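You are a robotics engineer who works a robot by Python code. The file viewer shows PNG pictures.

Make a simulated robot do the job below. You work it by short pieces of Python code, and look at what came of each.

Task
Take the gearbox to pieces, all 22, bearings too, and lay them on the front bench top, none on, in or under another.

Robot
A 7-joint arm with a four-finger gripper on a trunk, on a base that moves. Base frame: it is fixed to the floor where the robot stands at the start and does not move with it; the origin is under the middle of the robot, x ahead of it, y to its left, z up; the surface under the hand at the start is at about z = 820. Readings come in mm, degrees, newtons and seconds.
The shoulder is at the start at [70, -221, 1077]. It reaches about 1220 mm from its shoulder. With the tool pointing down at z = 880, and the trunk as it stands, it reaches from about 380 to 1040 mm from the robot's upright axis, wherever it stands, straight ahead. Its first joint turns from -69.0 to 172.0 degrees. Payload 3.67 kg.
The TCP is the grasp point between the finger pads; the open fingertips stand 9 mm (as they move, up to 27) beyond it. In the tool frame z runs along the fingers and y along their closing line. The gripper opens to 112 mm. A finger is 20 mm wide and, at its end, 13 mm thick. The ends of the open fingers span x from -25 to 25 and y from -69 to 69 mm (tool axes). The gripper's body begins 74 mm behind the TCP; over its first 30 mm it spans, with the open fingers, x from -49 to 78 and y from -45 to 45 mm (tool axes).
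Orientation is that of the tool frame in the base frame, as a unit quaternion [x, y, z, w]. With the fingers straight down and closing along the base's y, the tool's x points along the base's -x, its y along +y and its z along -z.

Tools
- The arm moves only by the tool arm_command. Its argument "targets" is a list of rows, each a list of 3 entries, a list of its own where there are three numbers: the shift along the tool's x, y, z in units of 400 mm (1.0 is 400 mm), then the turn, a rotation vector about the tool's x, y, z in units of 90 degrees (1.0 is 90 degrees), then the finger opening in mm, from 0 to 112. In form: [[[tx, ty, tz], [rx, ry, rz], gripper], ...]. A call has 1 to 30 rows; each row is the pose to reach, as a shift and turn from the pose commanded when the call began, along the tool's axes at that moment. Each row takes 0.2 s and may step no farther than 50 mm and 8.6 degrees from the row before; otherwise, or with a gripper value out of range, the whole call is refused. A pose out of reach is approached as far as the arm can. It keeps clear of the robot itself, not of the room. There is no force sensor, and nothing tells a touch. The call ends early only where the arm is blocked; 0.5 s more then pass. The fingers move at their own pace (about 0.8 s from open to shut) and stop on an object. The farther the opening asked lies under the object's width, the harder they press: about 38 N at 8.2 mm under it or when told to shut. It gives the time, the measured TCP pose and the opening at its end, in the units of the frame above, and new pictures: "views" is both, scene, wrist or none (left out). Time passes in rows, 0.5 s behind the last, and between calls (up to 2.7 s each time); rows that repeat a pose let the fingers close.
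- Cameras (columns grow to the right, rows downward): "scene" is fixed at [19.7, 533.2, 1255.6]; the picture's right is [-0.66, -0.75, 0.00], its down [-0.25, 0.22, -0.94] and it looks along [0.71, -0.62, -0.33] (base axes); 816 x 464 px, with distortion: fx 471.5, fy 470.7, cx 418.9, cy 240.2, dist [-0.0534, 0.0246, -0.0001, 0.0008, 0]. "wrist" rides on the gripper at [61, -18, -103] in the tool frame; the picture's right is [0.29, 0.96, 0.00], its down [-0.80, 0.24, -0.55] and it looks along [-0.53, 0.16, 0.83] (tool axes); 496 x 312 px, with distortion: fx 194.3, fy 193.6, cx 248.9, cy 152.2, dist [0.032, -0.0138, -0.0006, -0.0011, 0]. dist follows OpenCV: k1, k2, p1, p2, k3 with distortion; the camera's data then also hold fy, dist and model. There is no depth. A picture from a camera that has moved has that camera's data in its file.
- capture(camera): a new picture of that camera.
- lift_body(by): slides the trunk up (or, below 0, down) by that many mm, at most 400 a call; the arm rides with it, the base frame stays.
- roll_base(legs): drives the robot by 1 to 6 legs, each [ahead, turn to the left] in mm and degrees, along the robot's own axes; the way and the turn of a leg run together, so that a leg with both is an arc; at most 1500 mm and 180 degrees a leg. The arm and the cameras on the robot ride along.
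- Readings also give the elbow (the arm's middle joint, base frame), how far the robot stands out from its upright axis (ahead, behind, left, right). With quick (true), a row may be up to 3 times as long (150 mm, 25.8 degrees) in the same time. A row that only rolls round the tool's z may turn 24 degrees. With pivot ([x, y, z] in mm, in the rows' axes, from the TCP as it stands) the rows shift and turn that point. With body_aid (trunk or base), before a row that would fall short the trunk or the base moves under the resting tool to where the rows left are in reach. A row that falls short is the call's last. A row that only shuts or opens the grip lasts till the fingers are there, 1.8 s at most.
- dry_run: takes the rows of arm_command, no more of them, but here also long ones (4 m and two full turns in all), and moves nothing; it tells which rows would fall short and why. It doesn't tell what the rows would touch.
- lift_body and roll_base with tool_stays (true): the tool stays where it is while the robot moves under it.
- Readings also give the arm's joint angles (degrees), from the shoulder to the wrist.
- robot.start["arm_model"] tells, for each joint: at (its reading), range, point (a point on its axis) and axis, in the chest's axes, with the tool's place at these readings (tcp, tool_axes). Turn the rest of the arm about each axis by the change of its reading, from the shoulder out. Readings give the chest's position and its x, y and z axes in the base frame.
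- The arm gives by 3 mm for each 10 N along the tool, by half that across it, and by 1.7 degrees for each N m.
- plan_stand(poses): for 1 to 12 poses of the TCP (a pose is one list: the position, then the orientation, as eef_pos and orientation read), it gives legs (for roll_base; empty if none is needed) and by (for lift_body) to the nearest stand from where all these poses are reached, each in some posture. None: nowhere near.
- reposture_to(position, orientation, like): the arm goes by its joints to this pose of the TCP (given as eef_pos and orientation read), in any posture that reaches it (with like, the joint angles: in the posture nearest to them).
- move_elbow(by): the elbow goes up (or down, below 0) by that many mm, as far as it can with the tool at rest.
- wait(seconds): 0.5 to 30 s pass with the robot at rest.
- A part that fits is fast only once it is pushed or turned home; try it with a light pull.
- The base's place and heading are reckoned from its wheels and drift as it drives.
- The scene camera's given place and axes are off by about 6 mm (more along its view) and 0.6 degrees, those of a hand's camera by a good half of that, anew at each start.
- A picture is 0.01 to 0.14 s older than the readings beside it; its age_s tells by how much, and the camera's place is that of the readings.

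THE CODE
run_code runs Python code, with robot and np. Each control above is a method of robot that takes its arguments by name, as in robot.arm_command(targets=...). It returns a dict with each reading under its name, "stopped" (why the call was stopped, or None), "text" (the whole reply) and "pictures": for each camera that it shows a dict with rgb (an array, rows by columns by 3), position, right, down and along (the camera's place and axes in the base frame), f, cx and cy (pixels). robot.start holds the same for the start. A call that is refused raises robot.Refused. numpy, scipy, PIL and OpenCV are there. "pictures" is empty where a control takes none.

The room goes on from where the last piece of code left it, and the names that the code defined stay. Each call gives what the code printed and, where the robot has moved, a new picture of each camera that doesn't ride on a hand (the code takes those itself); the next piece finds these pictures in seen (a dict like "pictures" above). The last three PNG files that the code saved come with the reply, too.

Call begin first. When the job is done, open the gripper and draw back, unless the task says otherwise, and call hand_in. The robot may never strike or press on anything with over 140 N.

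Request:
begin()

```text
The code runs in /workdir/runs/start0.
clock: 0.0
eef_pos: [620.6, -391.7, 1154.0]
orientation: [0.0, 1.0, 0.0, 0.0]
finger_gap: 111.9
joint angles: [169.6, 5.6, -15.0, 107.8, -3.0, -60.7, -14.3]
elbow: [196.9, -280.4, 1580.1]
trunk travel left (down, up): [-525.0, 315.0]
robot x, y, heading: [0.7, 0.8, 0.1]
stands out: [681.0, 280.0, 300.0, 470.0]
chest position: [-0.7, -0.4, 1077.1]
chest axes: [[1.0, 0.0, -0.0001], [0.0, 1.0, 0.0004], [0.0001, -0.0004, 1.0]]
at 0 s; pictures: scene
```

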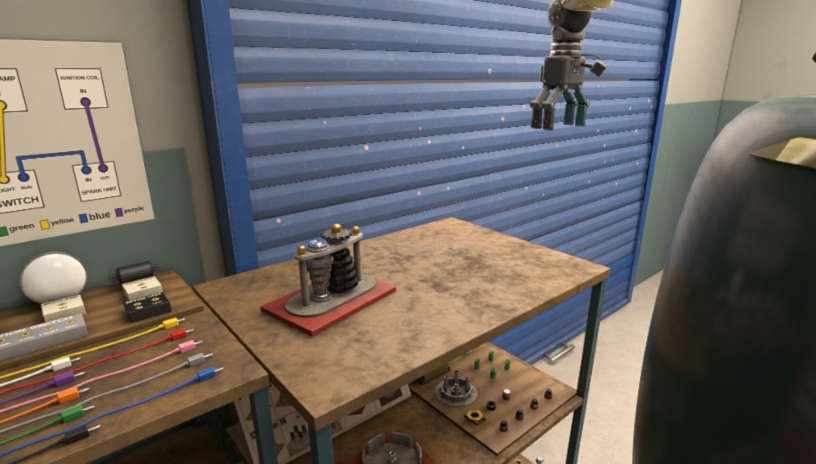

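```python
from PIL import Image
import cv2
print({k:v for k,v in robot.start.items() if k not in ('pictures',)})
print(robot.start['pictures'].keys())
for k,p in robot.start['pictures'].items():
    print({a:b for a,b in p.items() if a!='rgb'})
r=robot.capture(camera='wrist')
print(r['text'])
p=r['pictures']['wrist']
print({a:b for a,b in p.items() if a!='rgb'})
Image.fromarray(p['rgb']).resize((992,624),Image.LANCZOS).save('w.png')
s=robot.start['pictures']['scene']['rgb']
Image.fromarray(s[200:350,240:420]).resize((1080,900),Image.LANCZOS).save('s.png')
```

```text
{'stopped': None, 'text': 'clock: 0.0\neef_pos: [620.6, -391.7, 1154.0]\norientation: [0.0, 1.0, 0.0, 0.0]\nfinger_gap: 111.9\njoint angles: [169.6, 5.6, -15.0, 107.8, -3.0, -60.7, -14.3]\nelbow: [196.9, -280.4, 1580.1]\ntrunk travel left (down, up): [-525.0, 315.0]\nrobot x, y, heading: [0.7, 0.8, 0.1]\nstands out: [681.0, 280.0, 300.0, 470.0]\nchest position: [-0.7, -0.4, 1077.1]\nchest axes: [[1.0, 0.0, -0.0001], [0.0, 1.0, 0.0004], [0.0001, -0.0004, 1.0]]', 'clock': 0.0, 'eef_pos': [620.6, -391.7, 1154.0], 'orientation': [0.0, 1.0, 0.0, 0.0], 'finger_gap': 111.9, 'joint angles': [169.6, 5.6, -15.0, 107.8, -3.0, -60.7, -14.3], 'elbow': [196.9, -280.4, 1580.1], 'trunk travel left (down, up)': [-525.0, 315.0], 'robot x, y, heading': [0.7, 0.8, 0.1], 'stands out': [681.0, 280.0, 300.0, 470.0], 'chest position': [-0.7, -0.4, 1077.1], 'chest axes': [[1.0, 0.0, -0.0001], [0.0, 1.0, 0.0004], [0.0001, -0.0004, 1.0]], 'arm_model': {'at': [169.58, 5.61, -14.96, 107.82, -3.03, -60.68, -14.25], 'range': [[-66.0, 170.0], [-23.0, 147.0], [-147.0, 147.0], [2.0, 144.0], [-164.0, 164.0], [-115.0, 115.0], [-172.0, 172.0]], 'point': [[69.9, -135.8, 0.1], [69.9, -221.1, 0.2], [97.9, -236.3, 152.9], [198.0, -281.1, 501.9], [344.6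, -320.4, 458.6], [620.5, -390.5, 298.8], [620.5, -390.6, 243.8]], 'axis': [[0.0, -1.0, 0.0004], [0.9835, -0.0001, -0.1807], [0.1799, -0.0974, 0.9789], [0.271, 0.9615, 0.0458], [0.8452, -0.2149, -0.4894], [-0.2463, -0.9692, 0.0003], [0.0002, -0.0004, -1.0]], 'slides': [False, False, False, False, False, False, False], 'tcp': [620.5, -390.6, 77.3], 'tool_axes': [[-1.0, 0.0001, -0.0002], [0.0001, 1.0, -0.0004], [0.0002, -0.0004, -1.0]]}}
dict_keys(['scene', 'wrist'])
{'position': array([  19.7,  533.2, 1255.6]), 'right': array([-0.66  , -0.7513,  0.    ]), 'down': array([-0.2501,  0.2197, -0.943 ]), 'along': array([ 0.7084, -0.6224, -0.3329]), 'f': 471.5, 'cx': 418.9, 'cy': 240.2, 'fy': 470.7, 'dist': array([-0.0534,  0.0246, -0.0001,  0.0008,  0.    ]), 'model': 'radial', 'age_s': 0.045}
{'position': array([ 560.1, -409.6, 1256.4]), 'right': array([-2.871e-01,  9.579e-01, -4.000e-04]), 'down': array([0.7984, 0.2396, 0.5524]), 'along': array([ 0.5292,  0.1582, -0.8336]), 'f': 194.3, 'cx': 248.9, 'cy': 152.2, 'fy': 193.6, 'dist': array([ 0.032 , -0.0138, -0.0006, -0.0011,  0.    ]), 'model': 'radial', 'age_s': 0.026}
taken
{'position': array([ 560.1, -409.6, 1256.4]), 'right': array([-2.871e-01,  9.579e-01, -4.000e-04]), 'down': array([0.7984, 0.2396, 0.5524]), 'along': array([ 0.5292,  0.1582, -0.8336]), 'f': 194.3, 'cx': 248.9, 'cy': 152.2, 'fy': 193.6, 'dist': array([ 0.032 , -0.0138, -0.0006, -0.0011,  0.    ]), 'model': 'radial', 'age_s': 0.026}
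at 0 s; pictures: w.png, s.png
```

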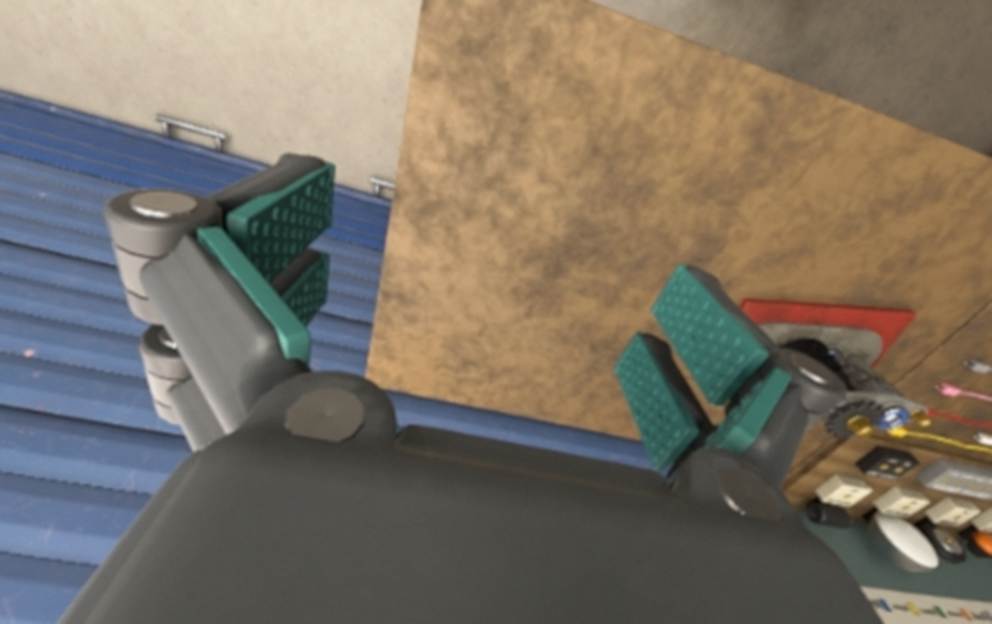

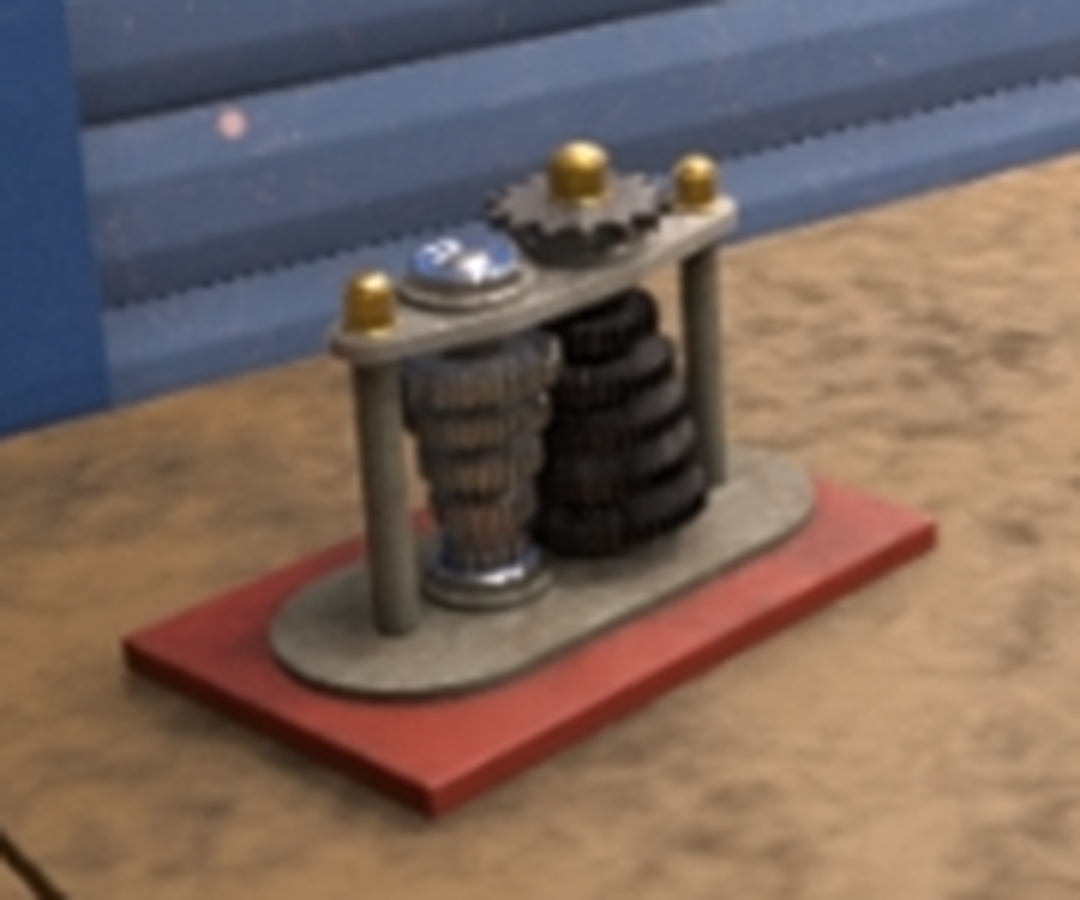

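```python
from scipy.spatial.transform import Rotation as Rot
import time
np.set_printoptions(precision=1,suppress=True,linewidth=160)
def Kmat(p): return np.array([[p['f'],0,p['cx']],[0,p.get('fy',p['f']),p['cy']],[0,0,1.]])
def Rcam(p):
    M=np.array([p['right'],p['down'],p['along']]).T
    u,s,vt=np.linalg.svd(M); return u@vt
def ray(p,u,v):
    n=cv2.undistortPoints(np.array([[[u,v]]],float),Kmat(p),np.array(p['dist'],float))[0,0]
    d=Rcam(p)@np.array([n[0],n[1],1.]); return d/np.linalg.norm(d)
def onz(p,u,v,z):
    d=ray(p,u,v); o=np.array(p['position']); return o+d*(z-o[2])/d[2]
def proj(p,X):
    X=np.atleast_2d(np.array(X,float)); Xc=(X-np.array(p['position']))@Rcam(p)
    uv,_=cv2.projectPoints(Xc,np.zeros(3),np.zeros(3),Kmat(p),np.array(p['dist'],float)); return uv[:,0,:]
def tri(obs):
    A=np.zeros((3,3));b=np.zeros(3)
    for p,u,v in obs:
        d=ray(p,u,v);M=np.eye(3)-np.outer(d,d);A+=M;b+=M@np.array(p['position'])
    X=np.linalg.solve(A,b)
    return X,[np.round(proj(p,X)[0]-[u,v],1).tolist() for p,u,v in obs]
S0=robot.start['pictures']['scene'];W0=robot.start['pictures']['wrist']
for n,(u,v) in dict(c1=(195,286),c2=(452,217),c3=(610,268),c4=(315,420)).items(): print(n,onz(S0,u,v,820))
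for n,(u,v) in dict(m1=(126,640),m2=(432,790),m3=(936,520)).items(): print(n,onz(S0,240+u/6,200+v/6,830))
for n,(u,v) in dict(p1=(395,625),p2=(705,478)).items(): print(n,onz(S0,240+u/6,200+v/6,836))
print(onz(W0,366/2,376/2,820),onz(W0,746/2,300/2,830),onz(W0,914/2,311/2,830))
```

```text
c1 [1043.9  288.3  820. ]
c2 [1045.4 -510.1  820. ]
c3 [ 494.5 -492.5  820. ]
c4 [494.2 301.7 820. ]
m1 [835.8 225.6 830. ]
m2 [686.4 197.2 830. ]
m3 [734.7 -30.3 830. ]
p1 [777.1 159.2 836. ]
p2 [807.3  18.  836. ]
[1021.1 -481.6  820. ] [732.  -22.7 830. ] [684.3 197.2 830. ]
at 0 s; pictures: none, as the robot has not moved
```

```python
class St: pass
st=St()
st.p=np.array(robot.start['eef_pos'],float); st.R=Rot.from_quat(robot.start['orientation']); st.g=112.; st.last=robot.start
RD=Rot.from_quat([0,1,0,0])
def down(yaw=0,tilt=0,roll=0):
    # yaw about base z ; tilt about tool y; roll about tool x
    return Rot.from_euler('z',yaw,degrees=True)*RD*Rot.from_euler('y',tilt,degrees=True)*Rot.from_euler('x',roll,degrees=True)
def upd(r):
    st.last=r; st.mp=np.array(r['eef_pos']); st.mR=Rot.from_quat(r['orientation']); st.gap=r['finger_gap']
def sync(r=None):
    if r is not None: upd(r)
    st.p=st.mp.copy(); st.R=st.mR
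upd(robot.start)
def yawof(R):
    y=R.apply([0,1,0]); return np.degrees(np.arctan2(-y[0],y[1]))
def show():
    print('t%.0f'%st.last['clock'],'pos',st.mp,'err',st.mp-st.p,'rerr',np.degrees((st.mR*st.R.inv()).as_rotvec()),'yaw %.1f'%yawof(st.mR),'gap',st.gap,'q',st.last['joint angles'],'STOP '+str(st.last['stopped']) if st.last['stopped'] else '')
def mkrows(poses):
    rows=[]
    for p,R,g in poses:
        t=st.R.inv().apply(np.array(p)-st.p)/400; rv=np.degrees((st.R.inv()*R).as_rotvec())/90
        rows.append([t.tolist(),rv.tolist(),float(g)])
    return rows
def send(poses,views='none',**kw):
    r=None
    for i in range(0,len(poses),30):
        ch=poses[i:i+30]
        k=dict(kw)
        if views!='none' and i+30>=len(poses): k['views']=views
        r=robot.arm_command(targets=mkrows(ch),**k)
        upd(r); st.g=ch[-1][2]
        if r['stopped']:
            print('STOPPED:',r['text']); sync(); raise RuntimeError('stopped')
        st.p=np.array(ch[-1][0],float); st.R=ch[-1][1]
    return r
def interp(p0,R0,p1,R1,g,step=40,rstep=8):
    rv=(R0.inv()*R1).as_rotvec(); a=np.degrees(np.linalg.norm(rv))
    n=int(max(1,np.ceil(np.linalg.norm(p1-p0)/step-1e-6),np.ceil(a/rstep-1e-6)))
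    return [(p0+(p1-p0)*k/n,R0*Rot.from_rotvec(rv*k/n),g) for k in range(1,n+1)]
def move(p=None,R=None,g=None,step=40,rstep=8,hold=0,views='none',quiet=False):
    p=st.p.copy() if p is None else np.array(p,float); R=st.R if R is None else R; g=st.g if g is None else g
    ps=interp(st.p,st.R,p,R,g,step,rstep); ps+= [ps[-1]]*hold
    r=send(ps,views)
    if not quiet: show()
    return r
def rel(dx=0,dy=0,dz=0,**k): return move(st.p+np.array([dx,dy,dz]),**k)
def grip(g,hold=1,quiet=False):
    r=send([(st.p,st.R,g)]*(1+hold))
    if not quiet: show()
    return r
PICS={}
def snap(name,cam='wrist',scale=2,crop=None,save=True):
    p=robot.capture(camera=cam)['pictures'][cam]; PICS[name]=p
    p['tcp']=st.mp.copy(); p['R']=st.mR
    if save: view(p,name,scale,crop)
    return p
def view(p,name,scale=2,crop=None,marks=None,gamma=1.0,grid=False):
    im=p['rgb']; x0=y0=0
    if crop: x0,y0,x1,y1=crop; im=im[y0:y1,x0:x1]
    if gamma!=1: im=(255*(im/255.)**gamma).astype(np.uint8)
    im=cv2.resize(im,None,fx=scale,fy=scale,interpolation=cv2.INTER_CUBIC)
    if marks is not None:
        for M in marks:
            for u,v in proj(p,M):
                cv2.circle(im,(int(round((u-x0+.5)*scale-.5)),int(round((v-y0+.5)*scale-.5))),1,(0,255,0),-1)
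    if grid:
        h,w=im.shape[:2]
        for u in range((x0//grid+1)*grid,x0+int(w/scale),grid):
            X=int((u-x0+.5)*scale); cv2.line(im,(X,0),(X,8),(255,255,0),1); cv2.putText(im,str(u),(X-12,20),0,0.4,(255,255,0),1)
        for v in range((y0//grid+1)*grid,y0+int(h/scale),grid):
            Y=int((v-y0+.5)*scale); cv2.line(im,(0,Y),(8,Y),(255,255,0),1); cv2.putText(im,str(v),(10,Y+4),0,0.4,(255,255,0),1)
    Image.fromarray(im).save(name+'.png'); return im
# heights from scene
for nm,(u,v),xy in [('nut1',(370,272),(777,159)),('nut2',(696,155),(807,18)),('plate',(370,335),(777,159))]:
    d=ray(S0,240+u/6,200+v/6);o=S0['position'];t=np.dot(np.array(xy)-o[:2],d[:2])/np.dot(d[:2],d[:2]);print(nm,o+t*d)
move([720,70,1100],down(12))
snap('a1')
```

```text
nut1 [776.2 157.4 957.3]
nut2 [805.9  16.3 958.3]
plate [776.9 158.9 936.6]
t3 pos [ 721.8   72.5 1100.5] err [1.8 2.5 0.5] rerr [-0.5  0.1  0. ] yaw 12.0 gap 111.9 q [153.5, -10.1, 23.1, 90.2, -2.4, -61.9, 14.2]
at 3 s; pictures: scene, a1.png
```

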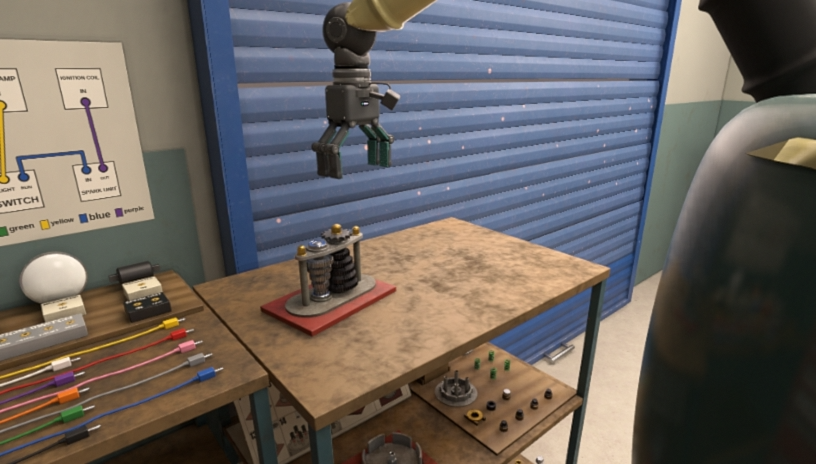

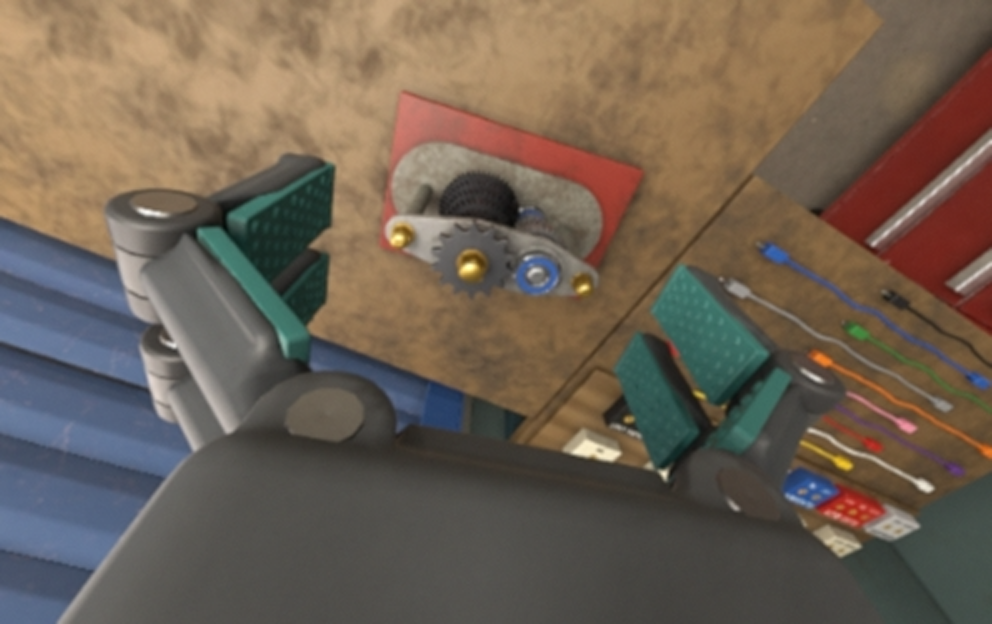

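```python
r=robot.wait(seconds=0.5);upd(r);show()
move([780,85,1010],down(12),hold=2); snap('a2',scale=4,crop=(130,20,400,230))
move([740,80,1000],down(12),hold=2); snap('a3',scale=4,crop=(130,40,400,230))
move([785,85,1010],down(-60),hold=2); snap('a4',scale=4,crop=(130,20,400,230))
```

```text
t3 pos [ 722.5   72.9 1101. ] err [2.5 2.9 1. ] rerr [-0.2  0.1 -0.1] yaw 11.9 gap 111.9 q [153.6, -10.0, 23.1, 90.4, -2.3, -61.7, 14.1] 
t5 pos [ 778.6   86.7 1010.1] err [-1.4  1.7  0.1] rerr [ 0.1  0.  -0.1] yaw 11.9 gap 111.9 q [143.4, -12.6, 20.7, 84.9, -3.1, -56.8, 13.7] 
t6 pos [739.2  81.5 999.7] err [-0.8  1.5 -0.3] rerr [ 0.1 -0.1 -0.1] yaw 11.9 gap 111.9 q [146.7, -12.3, 21.7, 91.8, -2.6, -52.9, 14.3] 
t8 pos [ 785.3   85.6 1008.9] err [ 0.3  0.6 -1.1] rerr [-0.   0.2  0.1] yaw -59.9 gap 111.9 q [143.1, -13.3, 19.7, 83.6, -2.0, -57.6, 84.6]
at 8 s; pictures: scene, a2.png, a3.png, a4.png
```

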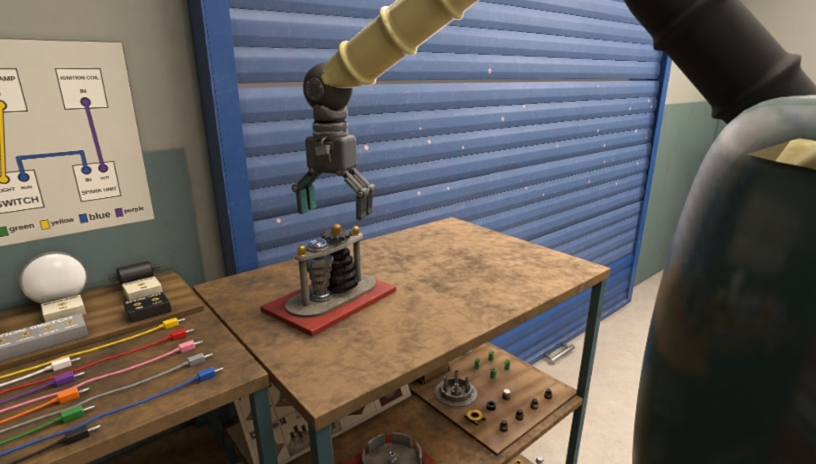

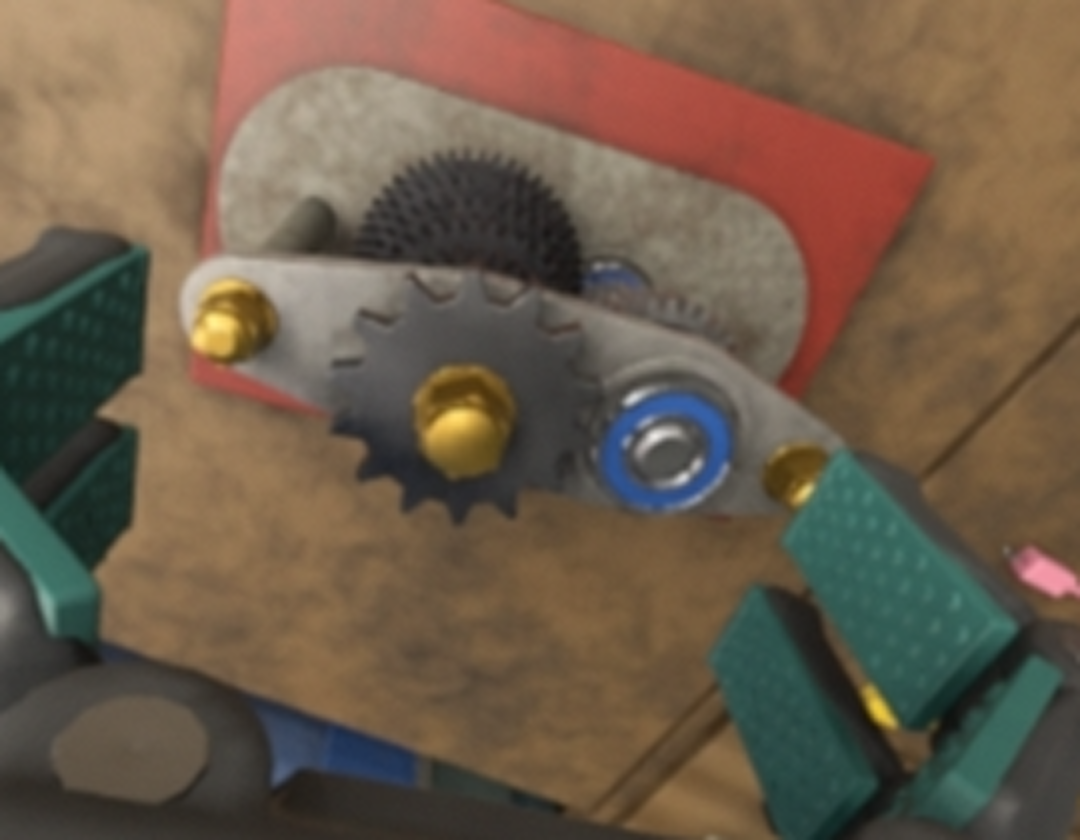

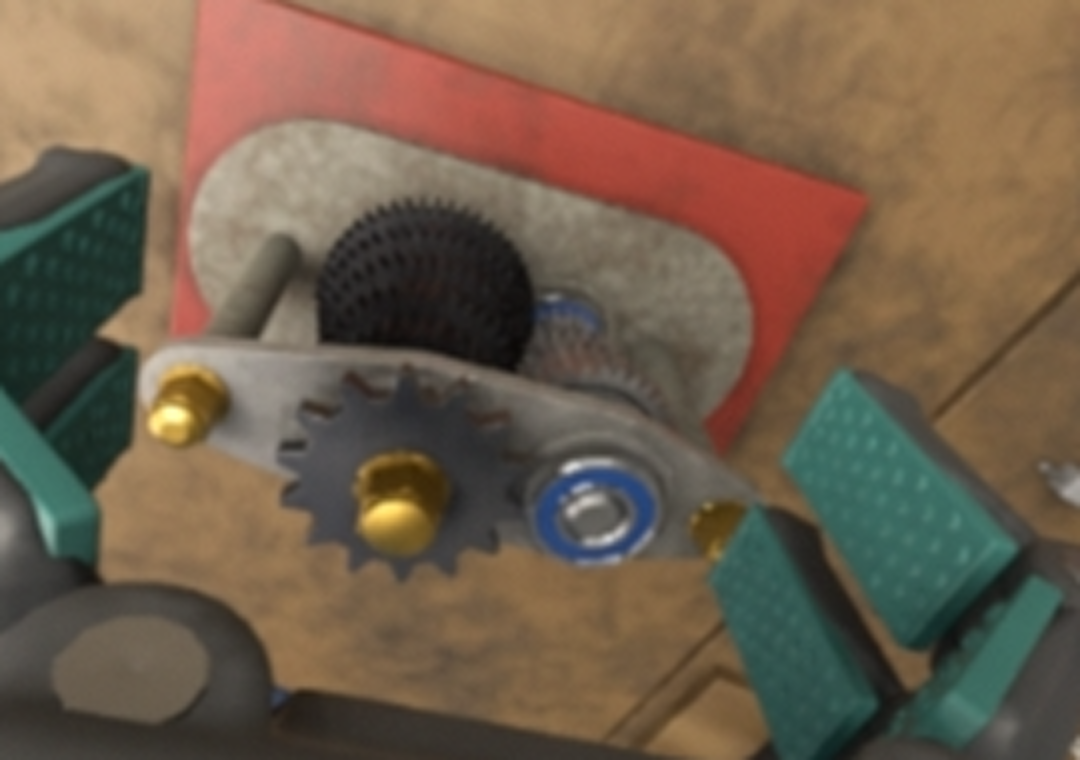

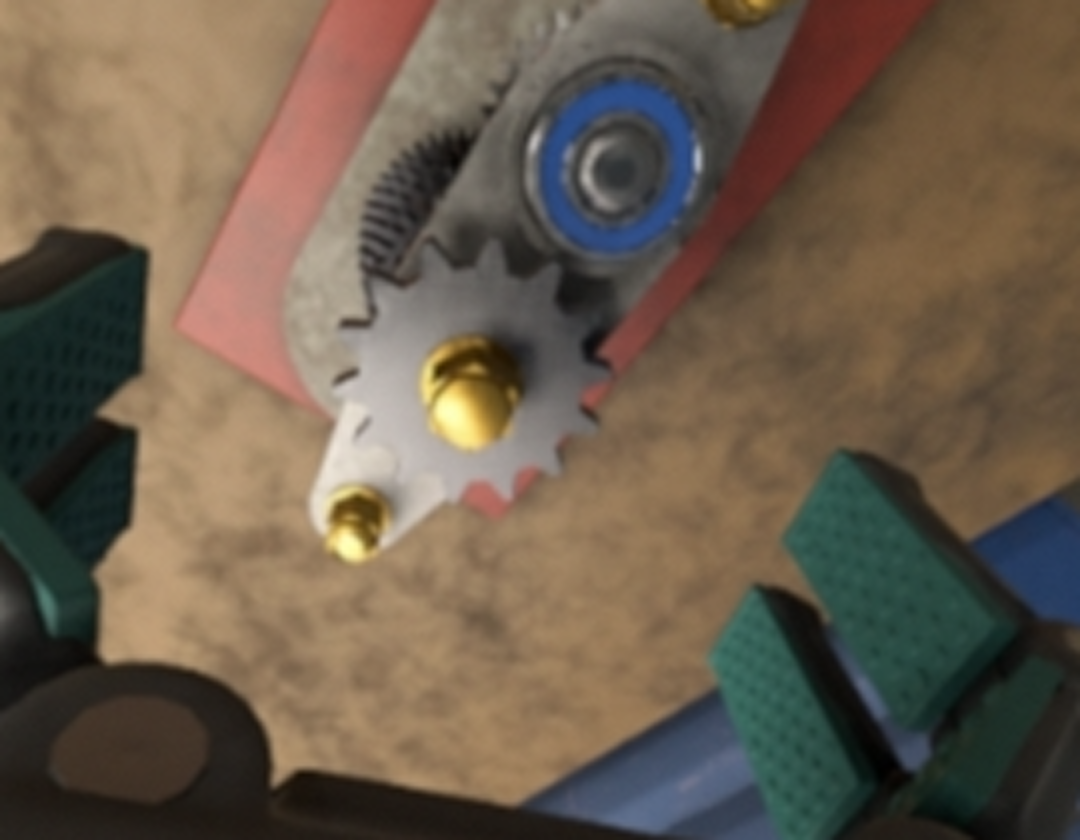

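```python
i=0
for yaw,z,tilt,roll in [(-130,1020,0,0),(-130,1080,15,0),(-60,1070,-15,10),(12,1060,20,-10),(80,1020,0,0),(80,1070,-15,0),(140,1020,0,0),(180,1060,10,10),(190,1015,0,0),(100,1040,20,0),(30,1020,0,0)]:
    move([790,85,z],down(yaw,tilt,roll),hold=3,quiet=False); snap('c%d'%i,save=False); i+=1
ims=[PICS['c%d'%k]['rgb'] for k in range(11)]+[PICS['a2']['rgb']]
Image.fromarray(np.vstack([np.hstack(ims[k*3:k*3+3]) for k in range(4)])).save('all.png')
```

```text
t11 pos [ 790.8   85.1 1019.3] err [ 0.8  0.1 -0.7] rerr [0.3 0.1 0.1] yaw -129.9 gap 111.9 q [143.4, -13.9, 18.7, 82.6, -0.3, -58.6, 153.3] 
t12 pos [ 787.7   85.9 1080.6] err [-2.3  0.9  0.6] rerr [-0.   0.   0.1] yaw -129.9 gap 111.9 q [149.8, -7.1, 22.3, 89.7, 2.2, -46.3, 150.8] 
t15 pos [ 790.4   85.  1070.9] err [0.4 0.  0.9] rerr [-0.1  0.1  0.1] yaw -62.5 gap 111.9 q [140.2, -12.1, 29.1, 74.1, -25.1, -77.9, 100.2] 
t18 pos [ 790.    84.3 1059.9] err [ 0.  -0.7 -0.1] rerr [-0.1 -0.1  0.2] yaw 8.8 gap 111.9 q [123.4, 6.7, 52.7, 68.2, -27.1, -88.9, 32.4] 
t20 pos [ 790.6   85.8 1019.1] err [ 0.6  0.8 -0.9] rerr [-0.1  0.2  0.2] yaw 80.2 gap 111.9 q [122.8, 11.6, 60.2, 82.6, -54.0, -75.6, -22.4] 
t22 pos [ 790.9   84.8 1073. ] err [ 0.9 -0.2  3. ] rerr [ 0.   0.  -0.1] yaw 79.9 gap 111.9 q [122.9, 19.0, 66.0, 86.0, -52.0, -67.9, -23.6] 
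t24 pos [ 788.2   85.4 1021. ] err [-1.8  0.4  1. ] rerr [ 0.   0.  -0.1] yaw 139.9 gap 111.9 q [117.0, 14.4, 69.4, 82.7, -62.3, -81.4, -78.4] 
t26 pos [ 790.3   85.6 1059.4] err [ 0.3  0.6 -0.6] rerr [-0.2  0.1  0. ] yaw -178.2 gap 111.9 q [116.0, 21.0, 76.5, 89.9, -70.6, -73.7, -114.7] 
t27 pos [ 791.1   86.1 1015.4] err [1.1 1.1 0.4] rerr [-0.1  0.1 -0. ] yaw -170.0 gap 111.9 q [113.1, 15.4, 74.5, 82.7, -66.5, -84.6, -127.0] 
t30 pos [ 789.3   85.5 1039.2] err [-0.7  0.5 -0.8] rerr [ 0.1  0.  -0.1] yaw 99.9 gap 111.9 q [124.3, 4.2, 59.1, 78.7, -62.1, -89.5, -39.1] 
t33 pos [ 791.4   85.1 1020.5] err [1.4 0.1 0.5] rerr [ 0.1 -0.1  0.1] yaw 30.1 gap 111.9 q [126.9, 9.1, 53.7, 82.7, -47.7, -71.3, 24.2]
at 33 s; pictures: scene, all.png
```

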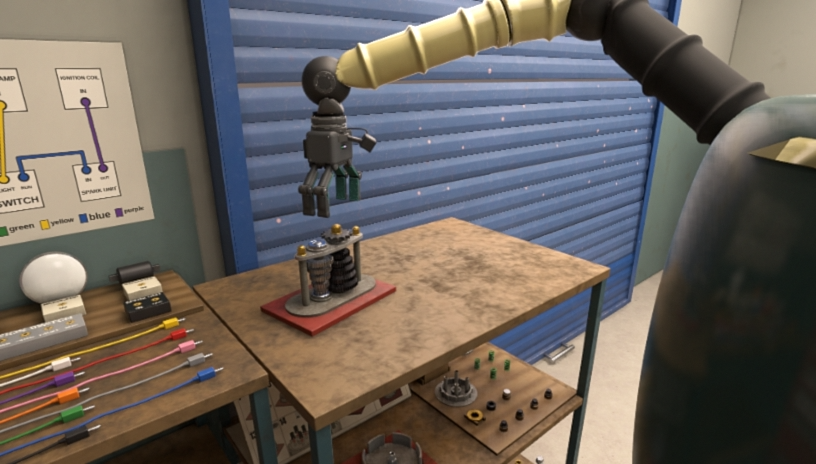

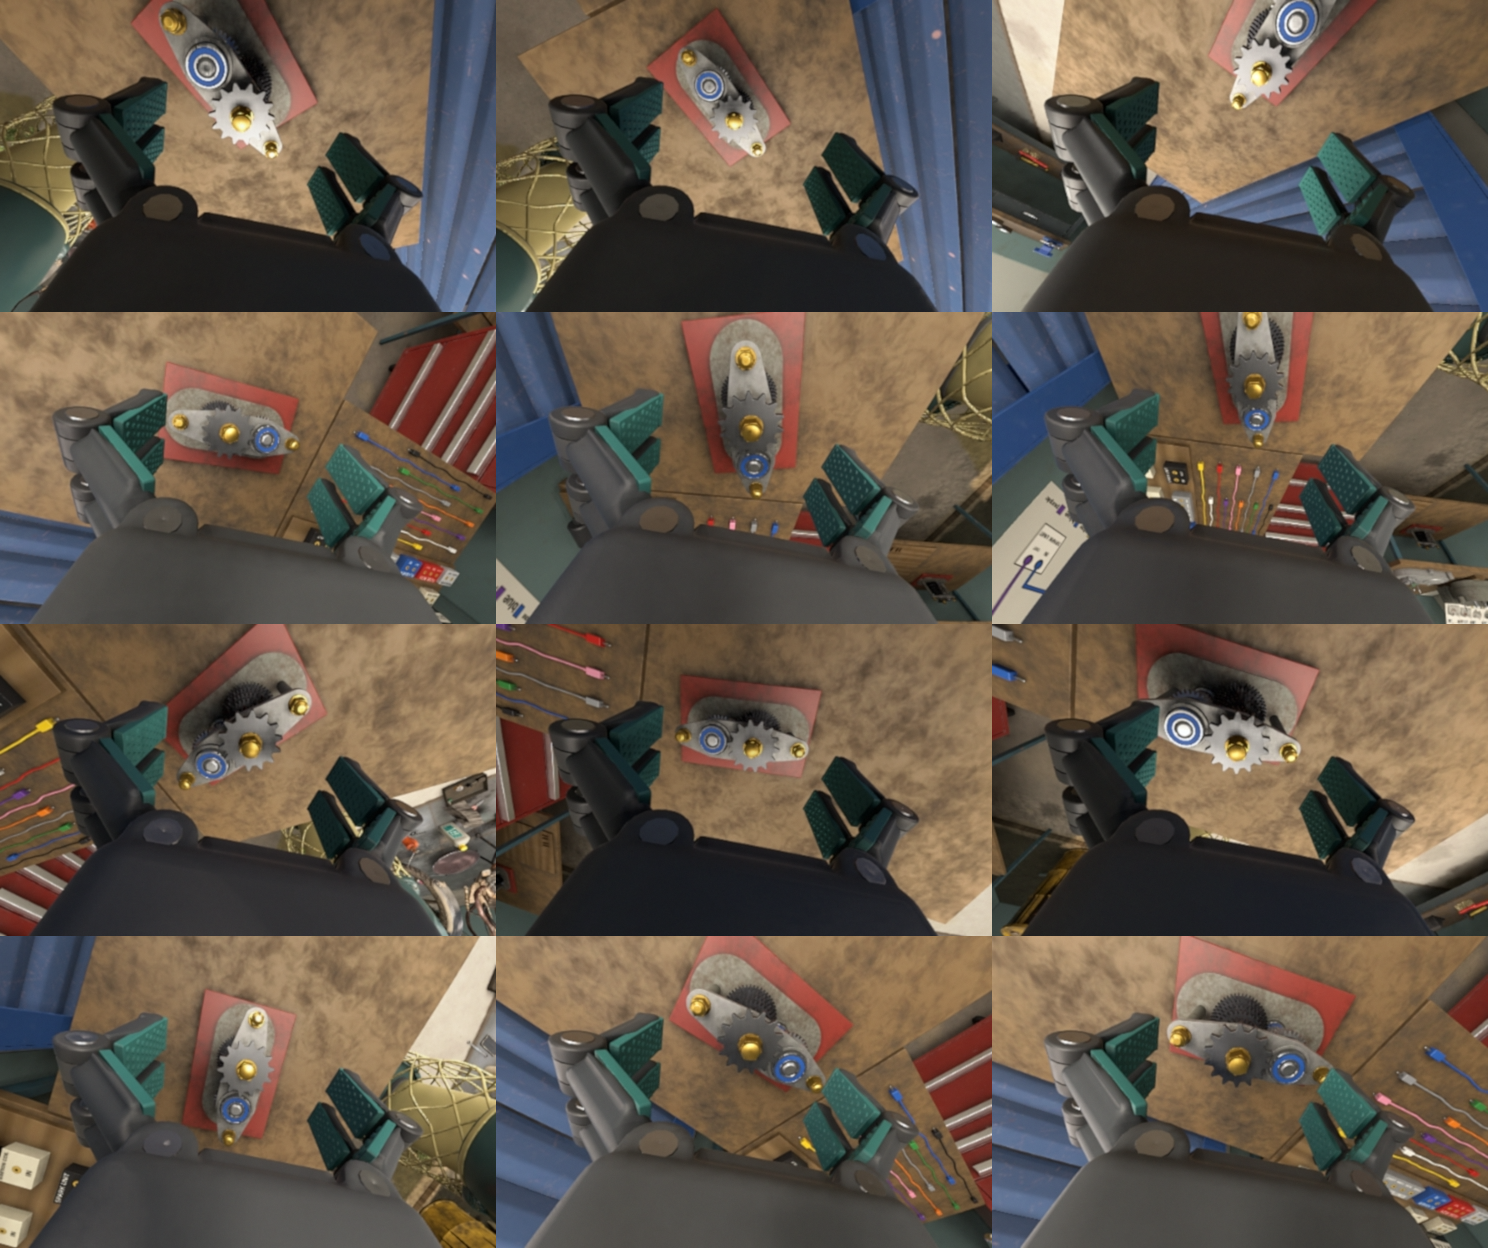

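```python
from scipy.optimize import least_squares
names=['a1','a2','a3','a4']+['c%d'%k for k in range(11)]
# nominal mounting
offs=[];rs=[]
for n in names:
    p=PICS[n]; offs.append(p['R'].inv().apply(p['position']-p['tcp'])); rs.append((p['R'].inv()*Rot.from_matrix(Rcam(p))).as_rotvec())
print(np.array(offs)); np.set_printoptions(precision=3);print(np.std(rs,0));np.set_printoptions(precision=1)
OFF0=np.median(offs,0); RC0=Rot.from_rotvec(np.median(rs,0))
# gripper mask (open)
GM=np.zeros((312,496),np.uint8)
cv2.fillPoly(GM,[np.array([(0,312),(0,300),(85,220),(62,200),(45,95),(140,70),(172,75),(172,180),(205,195),(205,207),(320,228),(298,180),(340,125),(428,180),(420,240),(460,312)])],1)
def ortho(p,z,x0,x1,y0,y1,res=1.0,mask=False):
    xs=np.arange(x1,x0,-res); ys=np.arange(y1,y0,-res)
    X,Y=np.meshgrid(xs,ys,indexing='ij'); P=np.stack([X.ravel(),Y.ravel(),np.full(X.size,z)],1)
    Xc=(P-p['position'])@Rcam(p); zc=np.maximum(Xc[:,2],1e-3); a=Xc[:,0]/zc;b=Xc[:,1]/zc; r2=a*a+b*b
    k1,k2,p1,p2,k3=p['dist']; f=1+k1*r2+k2*r2*r2
    u=(a*f+2*p1*a*b+p2*(r2+2*a*a))*p['f']+p['cx']; v=(b*f+p1*(r2+2*b*b)+2*p2*a*b)*p['fy']+p['cy']
    bad=(r2>3)|(Xc[:,2]<1); u[bad]=-100
    u=u.reshape(X.shape).astype(np.float32);v=v.reshape(X.shape).astype(np.float32)
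    im=cv2.remap(p['rgb'],u,v,cv2.INTER_CUBIC)
    if mask: return im,cv2.remap((1-GM),u,v,cv2.INTER_NEAREST),u,v
    return im
def bench_mask(p):
    m=np.zeros(p['rgb'].shape[:2],np.uint8)
    pts=np.array([[x,y,z] for x,y in [(680,200),(730,-40),(890,0),(840,235)] for z in (820,835)]+[[x,y,z] for x,y in [(750,175),(785,-10),(830,0),(800,185),(750,70),(840,85)] for z in (965,)])
    cv2.fillConvexPoly(m,cv2.convexHull(proj(p,pts).astype(np.int32)),1); return m
O={}
for n in names:
    im,m,u,v=ortho(PICS[n],820,505,1035,-300,280,1.0,True)
    m=m*(1-cv2.remap(bench_mask(PICS[n]),u,v,cv2.INTER_NEAREST))
    g=cv2.cvtColor(im,cv2.COLOR_RGB2GRAY).astype(np.float32); g=cv2.GaussianBlur(g,(0,0),1.5)-cv2.GaussianBlur(g,(0,0),8)
    O[n]=(g,cv2.erode(m,np.ones((9,9))),u,v)
def subpix(r,j,i):
    dx=(r[j,i-1]-r[j,i+1])/(2*(r[j,i-1]-2*r[j,i]+r[j,i+1])); dy=(r[j-1,i]-r[j+1,i])/(2*(r[j-1,i]-2*r[j,i]+r[j+1,i])); return j+dy,i+dx
M=[];h=22;s=16
for a in range(len(names)):
  for b in range(a+1,len(names)):
    ga,ma,ua,va=O[names[a]];gb,mb,ub,vb=O[names[b]]
    for j in range(h+s,530-h-s,35):
      for i in range(h+s,580-h-s,35):
        if ma[j-h:j+h+1,i-h:i+h+1].min()==0 or mb[j-h-5:j+h+6,i-h-5:i+h+6].min()==0: continue
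        r=cv2.matchTemplate(gb[j-h-s:j+h+s+1,i-h-s:i+h+s+1],ga[j-h:j+h+1,i-h:i+h+1],cv2.TM_CCOEFF_NORMED)
        jj,ii=np.unravel_index(r.argmax(),r.shape)
        if r.max()<0.8 or min(jj,ii)==0 or max(jj,ii)==2*s: continue
        y,x=subpix(r,jj,ii); y+=j-s;x+=i-s
        M.append((a,b,ua[j,i],va[j,i],cv2.getRectSubPix(ub,(1,1),(float(x),float(y)))[0,0],cv2.getRectSubPix(vb,(1,1),(float(x),float(y)))[0,0],y-j,x-i))
M=np.array(M);print(len(M),M[:,6:].std(0),np.bincount(M[:,:2].astype(int).ravel()))
```

```text
[[  59.9  -17.  -102.8]
 [  61.2  -19.6 -102.2]
 [  59.9  -19.4 -102.3]
 [  60.6  -18.6 -102.3]
 [  61.5  -19.  -102.3]
 [  61.1  -18.6 -102.2]
 [  62.1  -16.3 -102.8]
 [  61.1  -17.5 -102.8]
 [  61.1  -16.4 -102.3]
 [  61.1  -17.6 -101.1]
 [  63.   -19.  -101.9]
 [  61.5  -18.9 -102.1]
 [  61.3  -19.4 -101.7]
 [  61.9  -18.8 -103.3]
 [  61.2  -17.6 -101.8]]
[0.001 0.002 0.001]
311 [4.1 4.4] [65 30 13 32 35 31 81 40 21 42 44 56 57 33 42]
at 33 s; pictures: none, as the robot has not moved
```

```python
def bluering(p,guess=None,rad=None):
    im=p['rgb'].astype(float); s=4
    im=cv2.resize(im,None,fx=s,fy=s,interpolation=cv2.INTER_CUBIC)
    b=im[...,2]-im[...,0]
    u,v=proj(p,guess)[0]; d=np.linalg.norm(np.array(guess)-p['position']); R=rad*194/d*1.3
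    yy,xx=np.mgrid[:im.shape[0],:im.shape[1]]
    win=((xx+.5)/s-.5-u)**2+((yy+.5)/s-.5-v)**2<R*R
    th=np.percentile(b[win],97)*0.55
    m=((b>th)&win).astype(np.uint8)
    n,l,stt,_=cv2.connectedComponentsWithStats(m); k=1+stt[1:,4].argmax()
    cs,hh=cv2.findContours((l==k).astype(np.uint8),cv2.RETR_EXTERNAL,cv2.CHAIN_APPROX_NONE)
    c=(cs[0][:,0,:]+.5)/s-.5
    return c
def circfit(P):
    A=np.c_[2*P[:,:2],np.ones(len(P))]; x=np.linalg.lstsq(A,(P[:,:2]**2).sum(1),rcond=None)[0]; r=np.sqrt(x[2]+x[0]**2+x[1]**2)
    return x[:2],r,np.std(np.linalg.norm(P[:,:2]-x[:2],axis=1))
def und(p,uv): 
    n=cv2.undistortPoints(np.array(uv,float).reshape(-1,1,2),Kmat(p),np.array(p['dist'],float))[:,0]; return np.c_[n,np.ones(len(n))]
def backz(p,uv,z):
    d=und(p,uv)@Rcam(p).T; o=p['position']; return o+d*((z-o[2])/d[:,2])[:,None]
g0,e=tri([(PICS['a2'],130+667/4,20+451/4),(PICS['a4'],130+617/4,20+165/4),(PICS['c8'],1184-992,728-624)]);print(g0,e)
RING={}
for n in names:
    c=bluering(PICS[n],g0,16); RING[n]=c; print(n,circfit(backz(PICS[n],c,g0[2])))
```

```text
[774.  132.3 956.4] [[-0.0, -0.5], [1.7, -0.3], [0.8, 0.8]]
a1 (array([774.6, 132.9]), np.float64(14.459968112132222), np.float64(0.20235492367023258))
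a2 (array([774.7, 132. ]), np.float64(14.011753283133292), np.float64(0.12229611283825192))
a3 (array([772.4, 130. ]), np.float64(13.606447354203842), np.float64(0.19032937813012268))
a4 (array([773.7, 130.7]), np.float64(13.758242304482117), np.float64(0.14950477967141734))
c0 (array([773. , 130.3]), np.float64(13.663204102142227), np.float64(0.11873899473642194))
c1 (array([772.8, 130.8]), np.float64(13.851227197776296), np.float64(0.09773865320740452))
c2 (array([776.2, 131.4]), np.float64(13.370097518537087), np.float64(0.6091533838368335))
c3 (array([775.9, 133.1]), np.float64(14.149393072769993), np.float64(0.15785048640331706))
c4 (array([774.1, 133.9]), np.float64(13.91254160546829), np.float64(0.15658039786252753))
c5 (array([774. , 135.8]), np.float64(14.224244754258578), np.float64(0.2372945951306654))
c6 (array([773.3, 132.5]), np.float64(13.777925687503586), np.float64(0.15118496536388795))
c7 (array([773.2, 132.7]), np.float64(13.892362254304572), np.float64(0.1559304332502541))
c8 (array([772.8, 133.3]), np.float64(13.638957672054913), np.float64(0.11246406780022418))
c9 (array([774.3, 133.2]), np.float64(13.939070458118431), np.float64(0.21177580534685098))
c10 (array([776.6, 132.6]), np.float64(13.948918659371849), np.float64(0.1306752684327427))
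at 33 s; pictures: none, as the robot has not moved
```

```python
def campose(p,x,src='cam'):
    Rc=Rot.from_matrix(Rcam(p)); Rt=Rc*RC0.inv()
    pos=p['position'] if src=='cam' else p['tcp']+Rt.apply(OFF0)
    return pos+Rt.apply(x[:3]), (Rc*Rot.from_rotvec(np.radians(x[3:6]))).as_matrix()
NA=und(PICS['a1'],M[:,2:4]);NB=und(PICS['a1'],M[:,4:6]);ia=M[:,0].astype(int);ib=M[:,1].astype(int)
RN={n:und(PICS[n],RING[n][::max(1,len(RING[n])//24)]) for n in names if n!='c2'}
def resid(x,src):
    P=[];Rm=[]
    dp=x[11:].reshape(-1,6)
    for k,n in enumerate(names):
        o,R=campose(PICS[n],x,src);P.append(o+dp[k,:3]);Rm.append(Rot.from_rotvec(np.radians(dp[k,3:])).as_matrix()@R)
    P=np.array(P);Rm=np.array(Rm)
    def hit(N,i,z):
        d=np.einsum('nij,nj->ni',Rm[i],N);return (P[i]+d*((z-P[i][:,2])/d[:,2])[:,None])[:,:2]
    r=[(hit(NA,ia,x[6])-hit(NB,ib,x[6])).ravel()/0.7]
    for k,n in enumerate(names):
        if n in RN:
            q=hit(RN[n],np.full(len(RN[n]),k),x[9]); r.append((np.linalg.norm(q-x[7:9],axis=1)-x[10])/0.4)
    r.append(dp[:,:3].ravel()/0.6); r.append(dp[:,3:].ravel()/0.1); r.append(x[:3]/4); r.append(x[3:6]/0.5)
    return np.concatenate(r)
np.set_printoptions(precision=2)
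for src in ('tcp','cam'):
    x0=np.r_[np.zeros(6),820,g0,14,np.zeros(6*len(names))]
    sol=least_squares(resid,x0,args=(src,),loss='soft_l1')
    C=np.linalg.inv(sol.jac.T@sol.jac)
    print(src,sol.cost,sol.x[:11],np.sqrt(np.diag(C))[:11]); print(sol.x[11:].reshape(-1,6).std(0))
```

```text
tcp 86.58830643293166 [  4.23  -0.19  -6.35   0.21   0.03  -0.02 820.6  773.35 134.28 953.48  14.61] [0.53 0.31 1.31 0.04 0.09 0.14 1.86 0.29 0.39 1.3  0.1 ]
[0.67 0.58 0.54 0.03 0.05 0.03]
cam 81.09767868564819 [  3.95  -0.55  -6.     0.21   0.05  -0.07 821.2  773.45 134.36 953.72  14.57] [0.51 0.31 1.26 0.04 0.09 0.14 1.74 0.27 0.38 1.22 0.09]
[0.48 0.45 0.47 0.04 0.05 0.02]
at 33 s; pictures: none, as the robot has not moved
```

```python
CAL=sol.x[:6].copy()
def toolcam(x):
    p=dict(PICS['a2']); p['position']=OFF0+x[:3]; R=(RC0*Rot.from_rotvec(np.radians(x[3:6]))).as_matrix(); p['right'],p['down'],p['along']=R.T; return p
print(OFF0)
for x in (np.zeros(6),CAL):
    p=toolcam(x)
    for (u,v),y in [((845,452),56),((783,540),56),((755,588),56),((711,658),56),((148,250),-56),((141,375),-56),((137,432),-56),((132,522),-56)]:
        d=ray(p,130+(u+.5)/4-.5,20+(v+.5)/4-.5); o=p['position']; print(o+d*(y-o[1])/d[1], o+d*(9-o[2])/d[2])
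    print()
```

```text
[  61.17  -18.61 -102.26]
[21.01 56.   10.7 ] [21.62 54.88  9.  ]
[ 1.79 56.   12.17] [ 3.43 53.94  9.  ]
[-9.   56.   11.53] [-7.44 54.34  9.  ]
[-27.19  56.    11.45] [-25.28  54.39   9.  ]
[ 19.45 -56.    15.42] [ 21.73 -53.96   9.  ]
[ -0.77 -56.    15.61] [  2.7 -53.9   9. ]
[-11.21 -56.    15.39] [ -7.28 -53.97   9.  ]
[-30.23 -56.    15.8 ] [-24.97 -53.85   9.  ]

[25.15 56.    5.81] [24.04 58.1   9.  ]
[ 5.8  56.    7.32] [ 4.94 57.09  9.  ]
[-5.05 56.    6.69] [-6.46 57.51  9.  ]
[-23.35  56.     6.63] [-25.17  57.55   9.  ]
[ 24.42 -56.     7.65] [ 23.95 -56.43   9.  ]
[  4.47 -56.     8.01] [  3.95 -56.31   9.  ]
[ -5.84 -56.     7.87] [ -6.54 -56.36   9.  ]
[-24.65 -56.     8.43] [-25.09 -56.18   9.  ]
at 33 s; pictures: none, as the robot has not moved
```

```python
def fix(p):
    if p.get('fixed') or p['rgb'].shape[1]!=496: return p
    o1,R=campose(p,CAL,'cam'); o2,_=campose(p,CAL,'tcp'); p['raw']=(p['position'],p['right'],p['down'],p['along'])
    p['position']=0.6*o1+0.4*o2; p['right'],p['down'],p['along']=R.T; p['fixed']=True; return p
for n in names: fix(PICS[n])
def snap(name,cam='wrist',scale=2,crop=None,save=True,**k):
    p=robot.capture(camera=cam)['pictures'][cam]; PICS[name]=p
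    p['tcp']=st.mp.copy(); p['R']=st.mR; fix(p)
    if save: view(p,name,scale,crop,**k)
    return p
TC=toolcam(CAL)
np.set_printoptions(precision=1)
print(st.last['elbow'])
r=robot.move_elbow(by=120);upd(r);show();print(r['elbow'])
move([700,65,1020],down(12))
move([700,65,950],down(12,-45),hold=3);snap('s1',scale=4,crop=(130,0,400,230),grid=20)
move([705,70,900],down(12,-50),hold=3);snap('s2',scale=4,crop=(130,0,400,230),grid=20)
```

```text
[493.9, -273.9, 1371.8]
t34 pos [ 790.    86.7 1021.6] err [0.  1.7 1.6] rerr [ 0.1 -0.1  0.1] yaw 30.1 gap 111.9 q [140.7, -7.2, 27.0, 82.7, -13.3, -59.5, 2.3] 
[422.4, -136.9, 1454.1]
t36 pos [ 699.7   63.9 1019.9] err [-0.3 -1.1 -0.1] rerr [ 0.4 -0.2  0.2] yaw 12.2 gap 111.9 q [150.7, -8.1, 25.0, 98.3, -6.7, -51.7, 17.7] 
t39 pos [700.7  65.5 947.6] err [ 0.7  0.5 -2.4] rerr [ 0.3  0.2 -0.1] yaw 11.9 gap 111.9 q [140.9, 7.2, 39.8, 123.1, -123.1, -39.1, 120.4] 
t40 pos [705.2  69.5 898.1] err [ 0.2 -0.5 -1.9] rerr [-0.  -0.1 -0.2] yaw 11.8 gap 111.9 q [133.3, 7.1, 40.1, 123.9, -137.4, -48.3, 130.1]
at 40 s; pictures: scene, s1.png, s2.png
```

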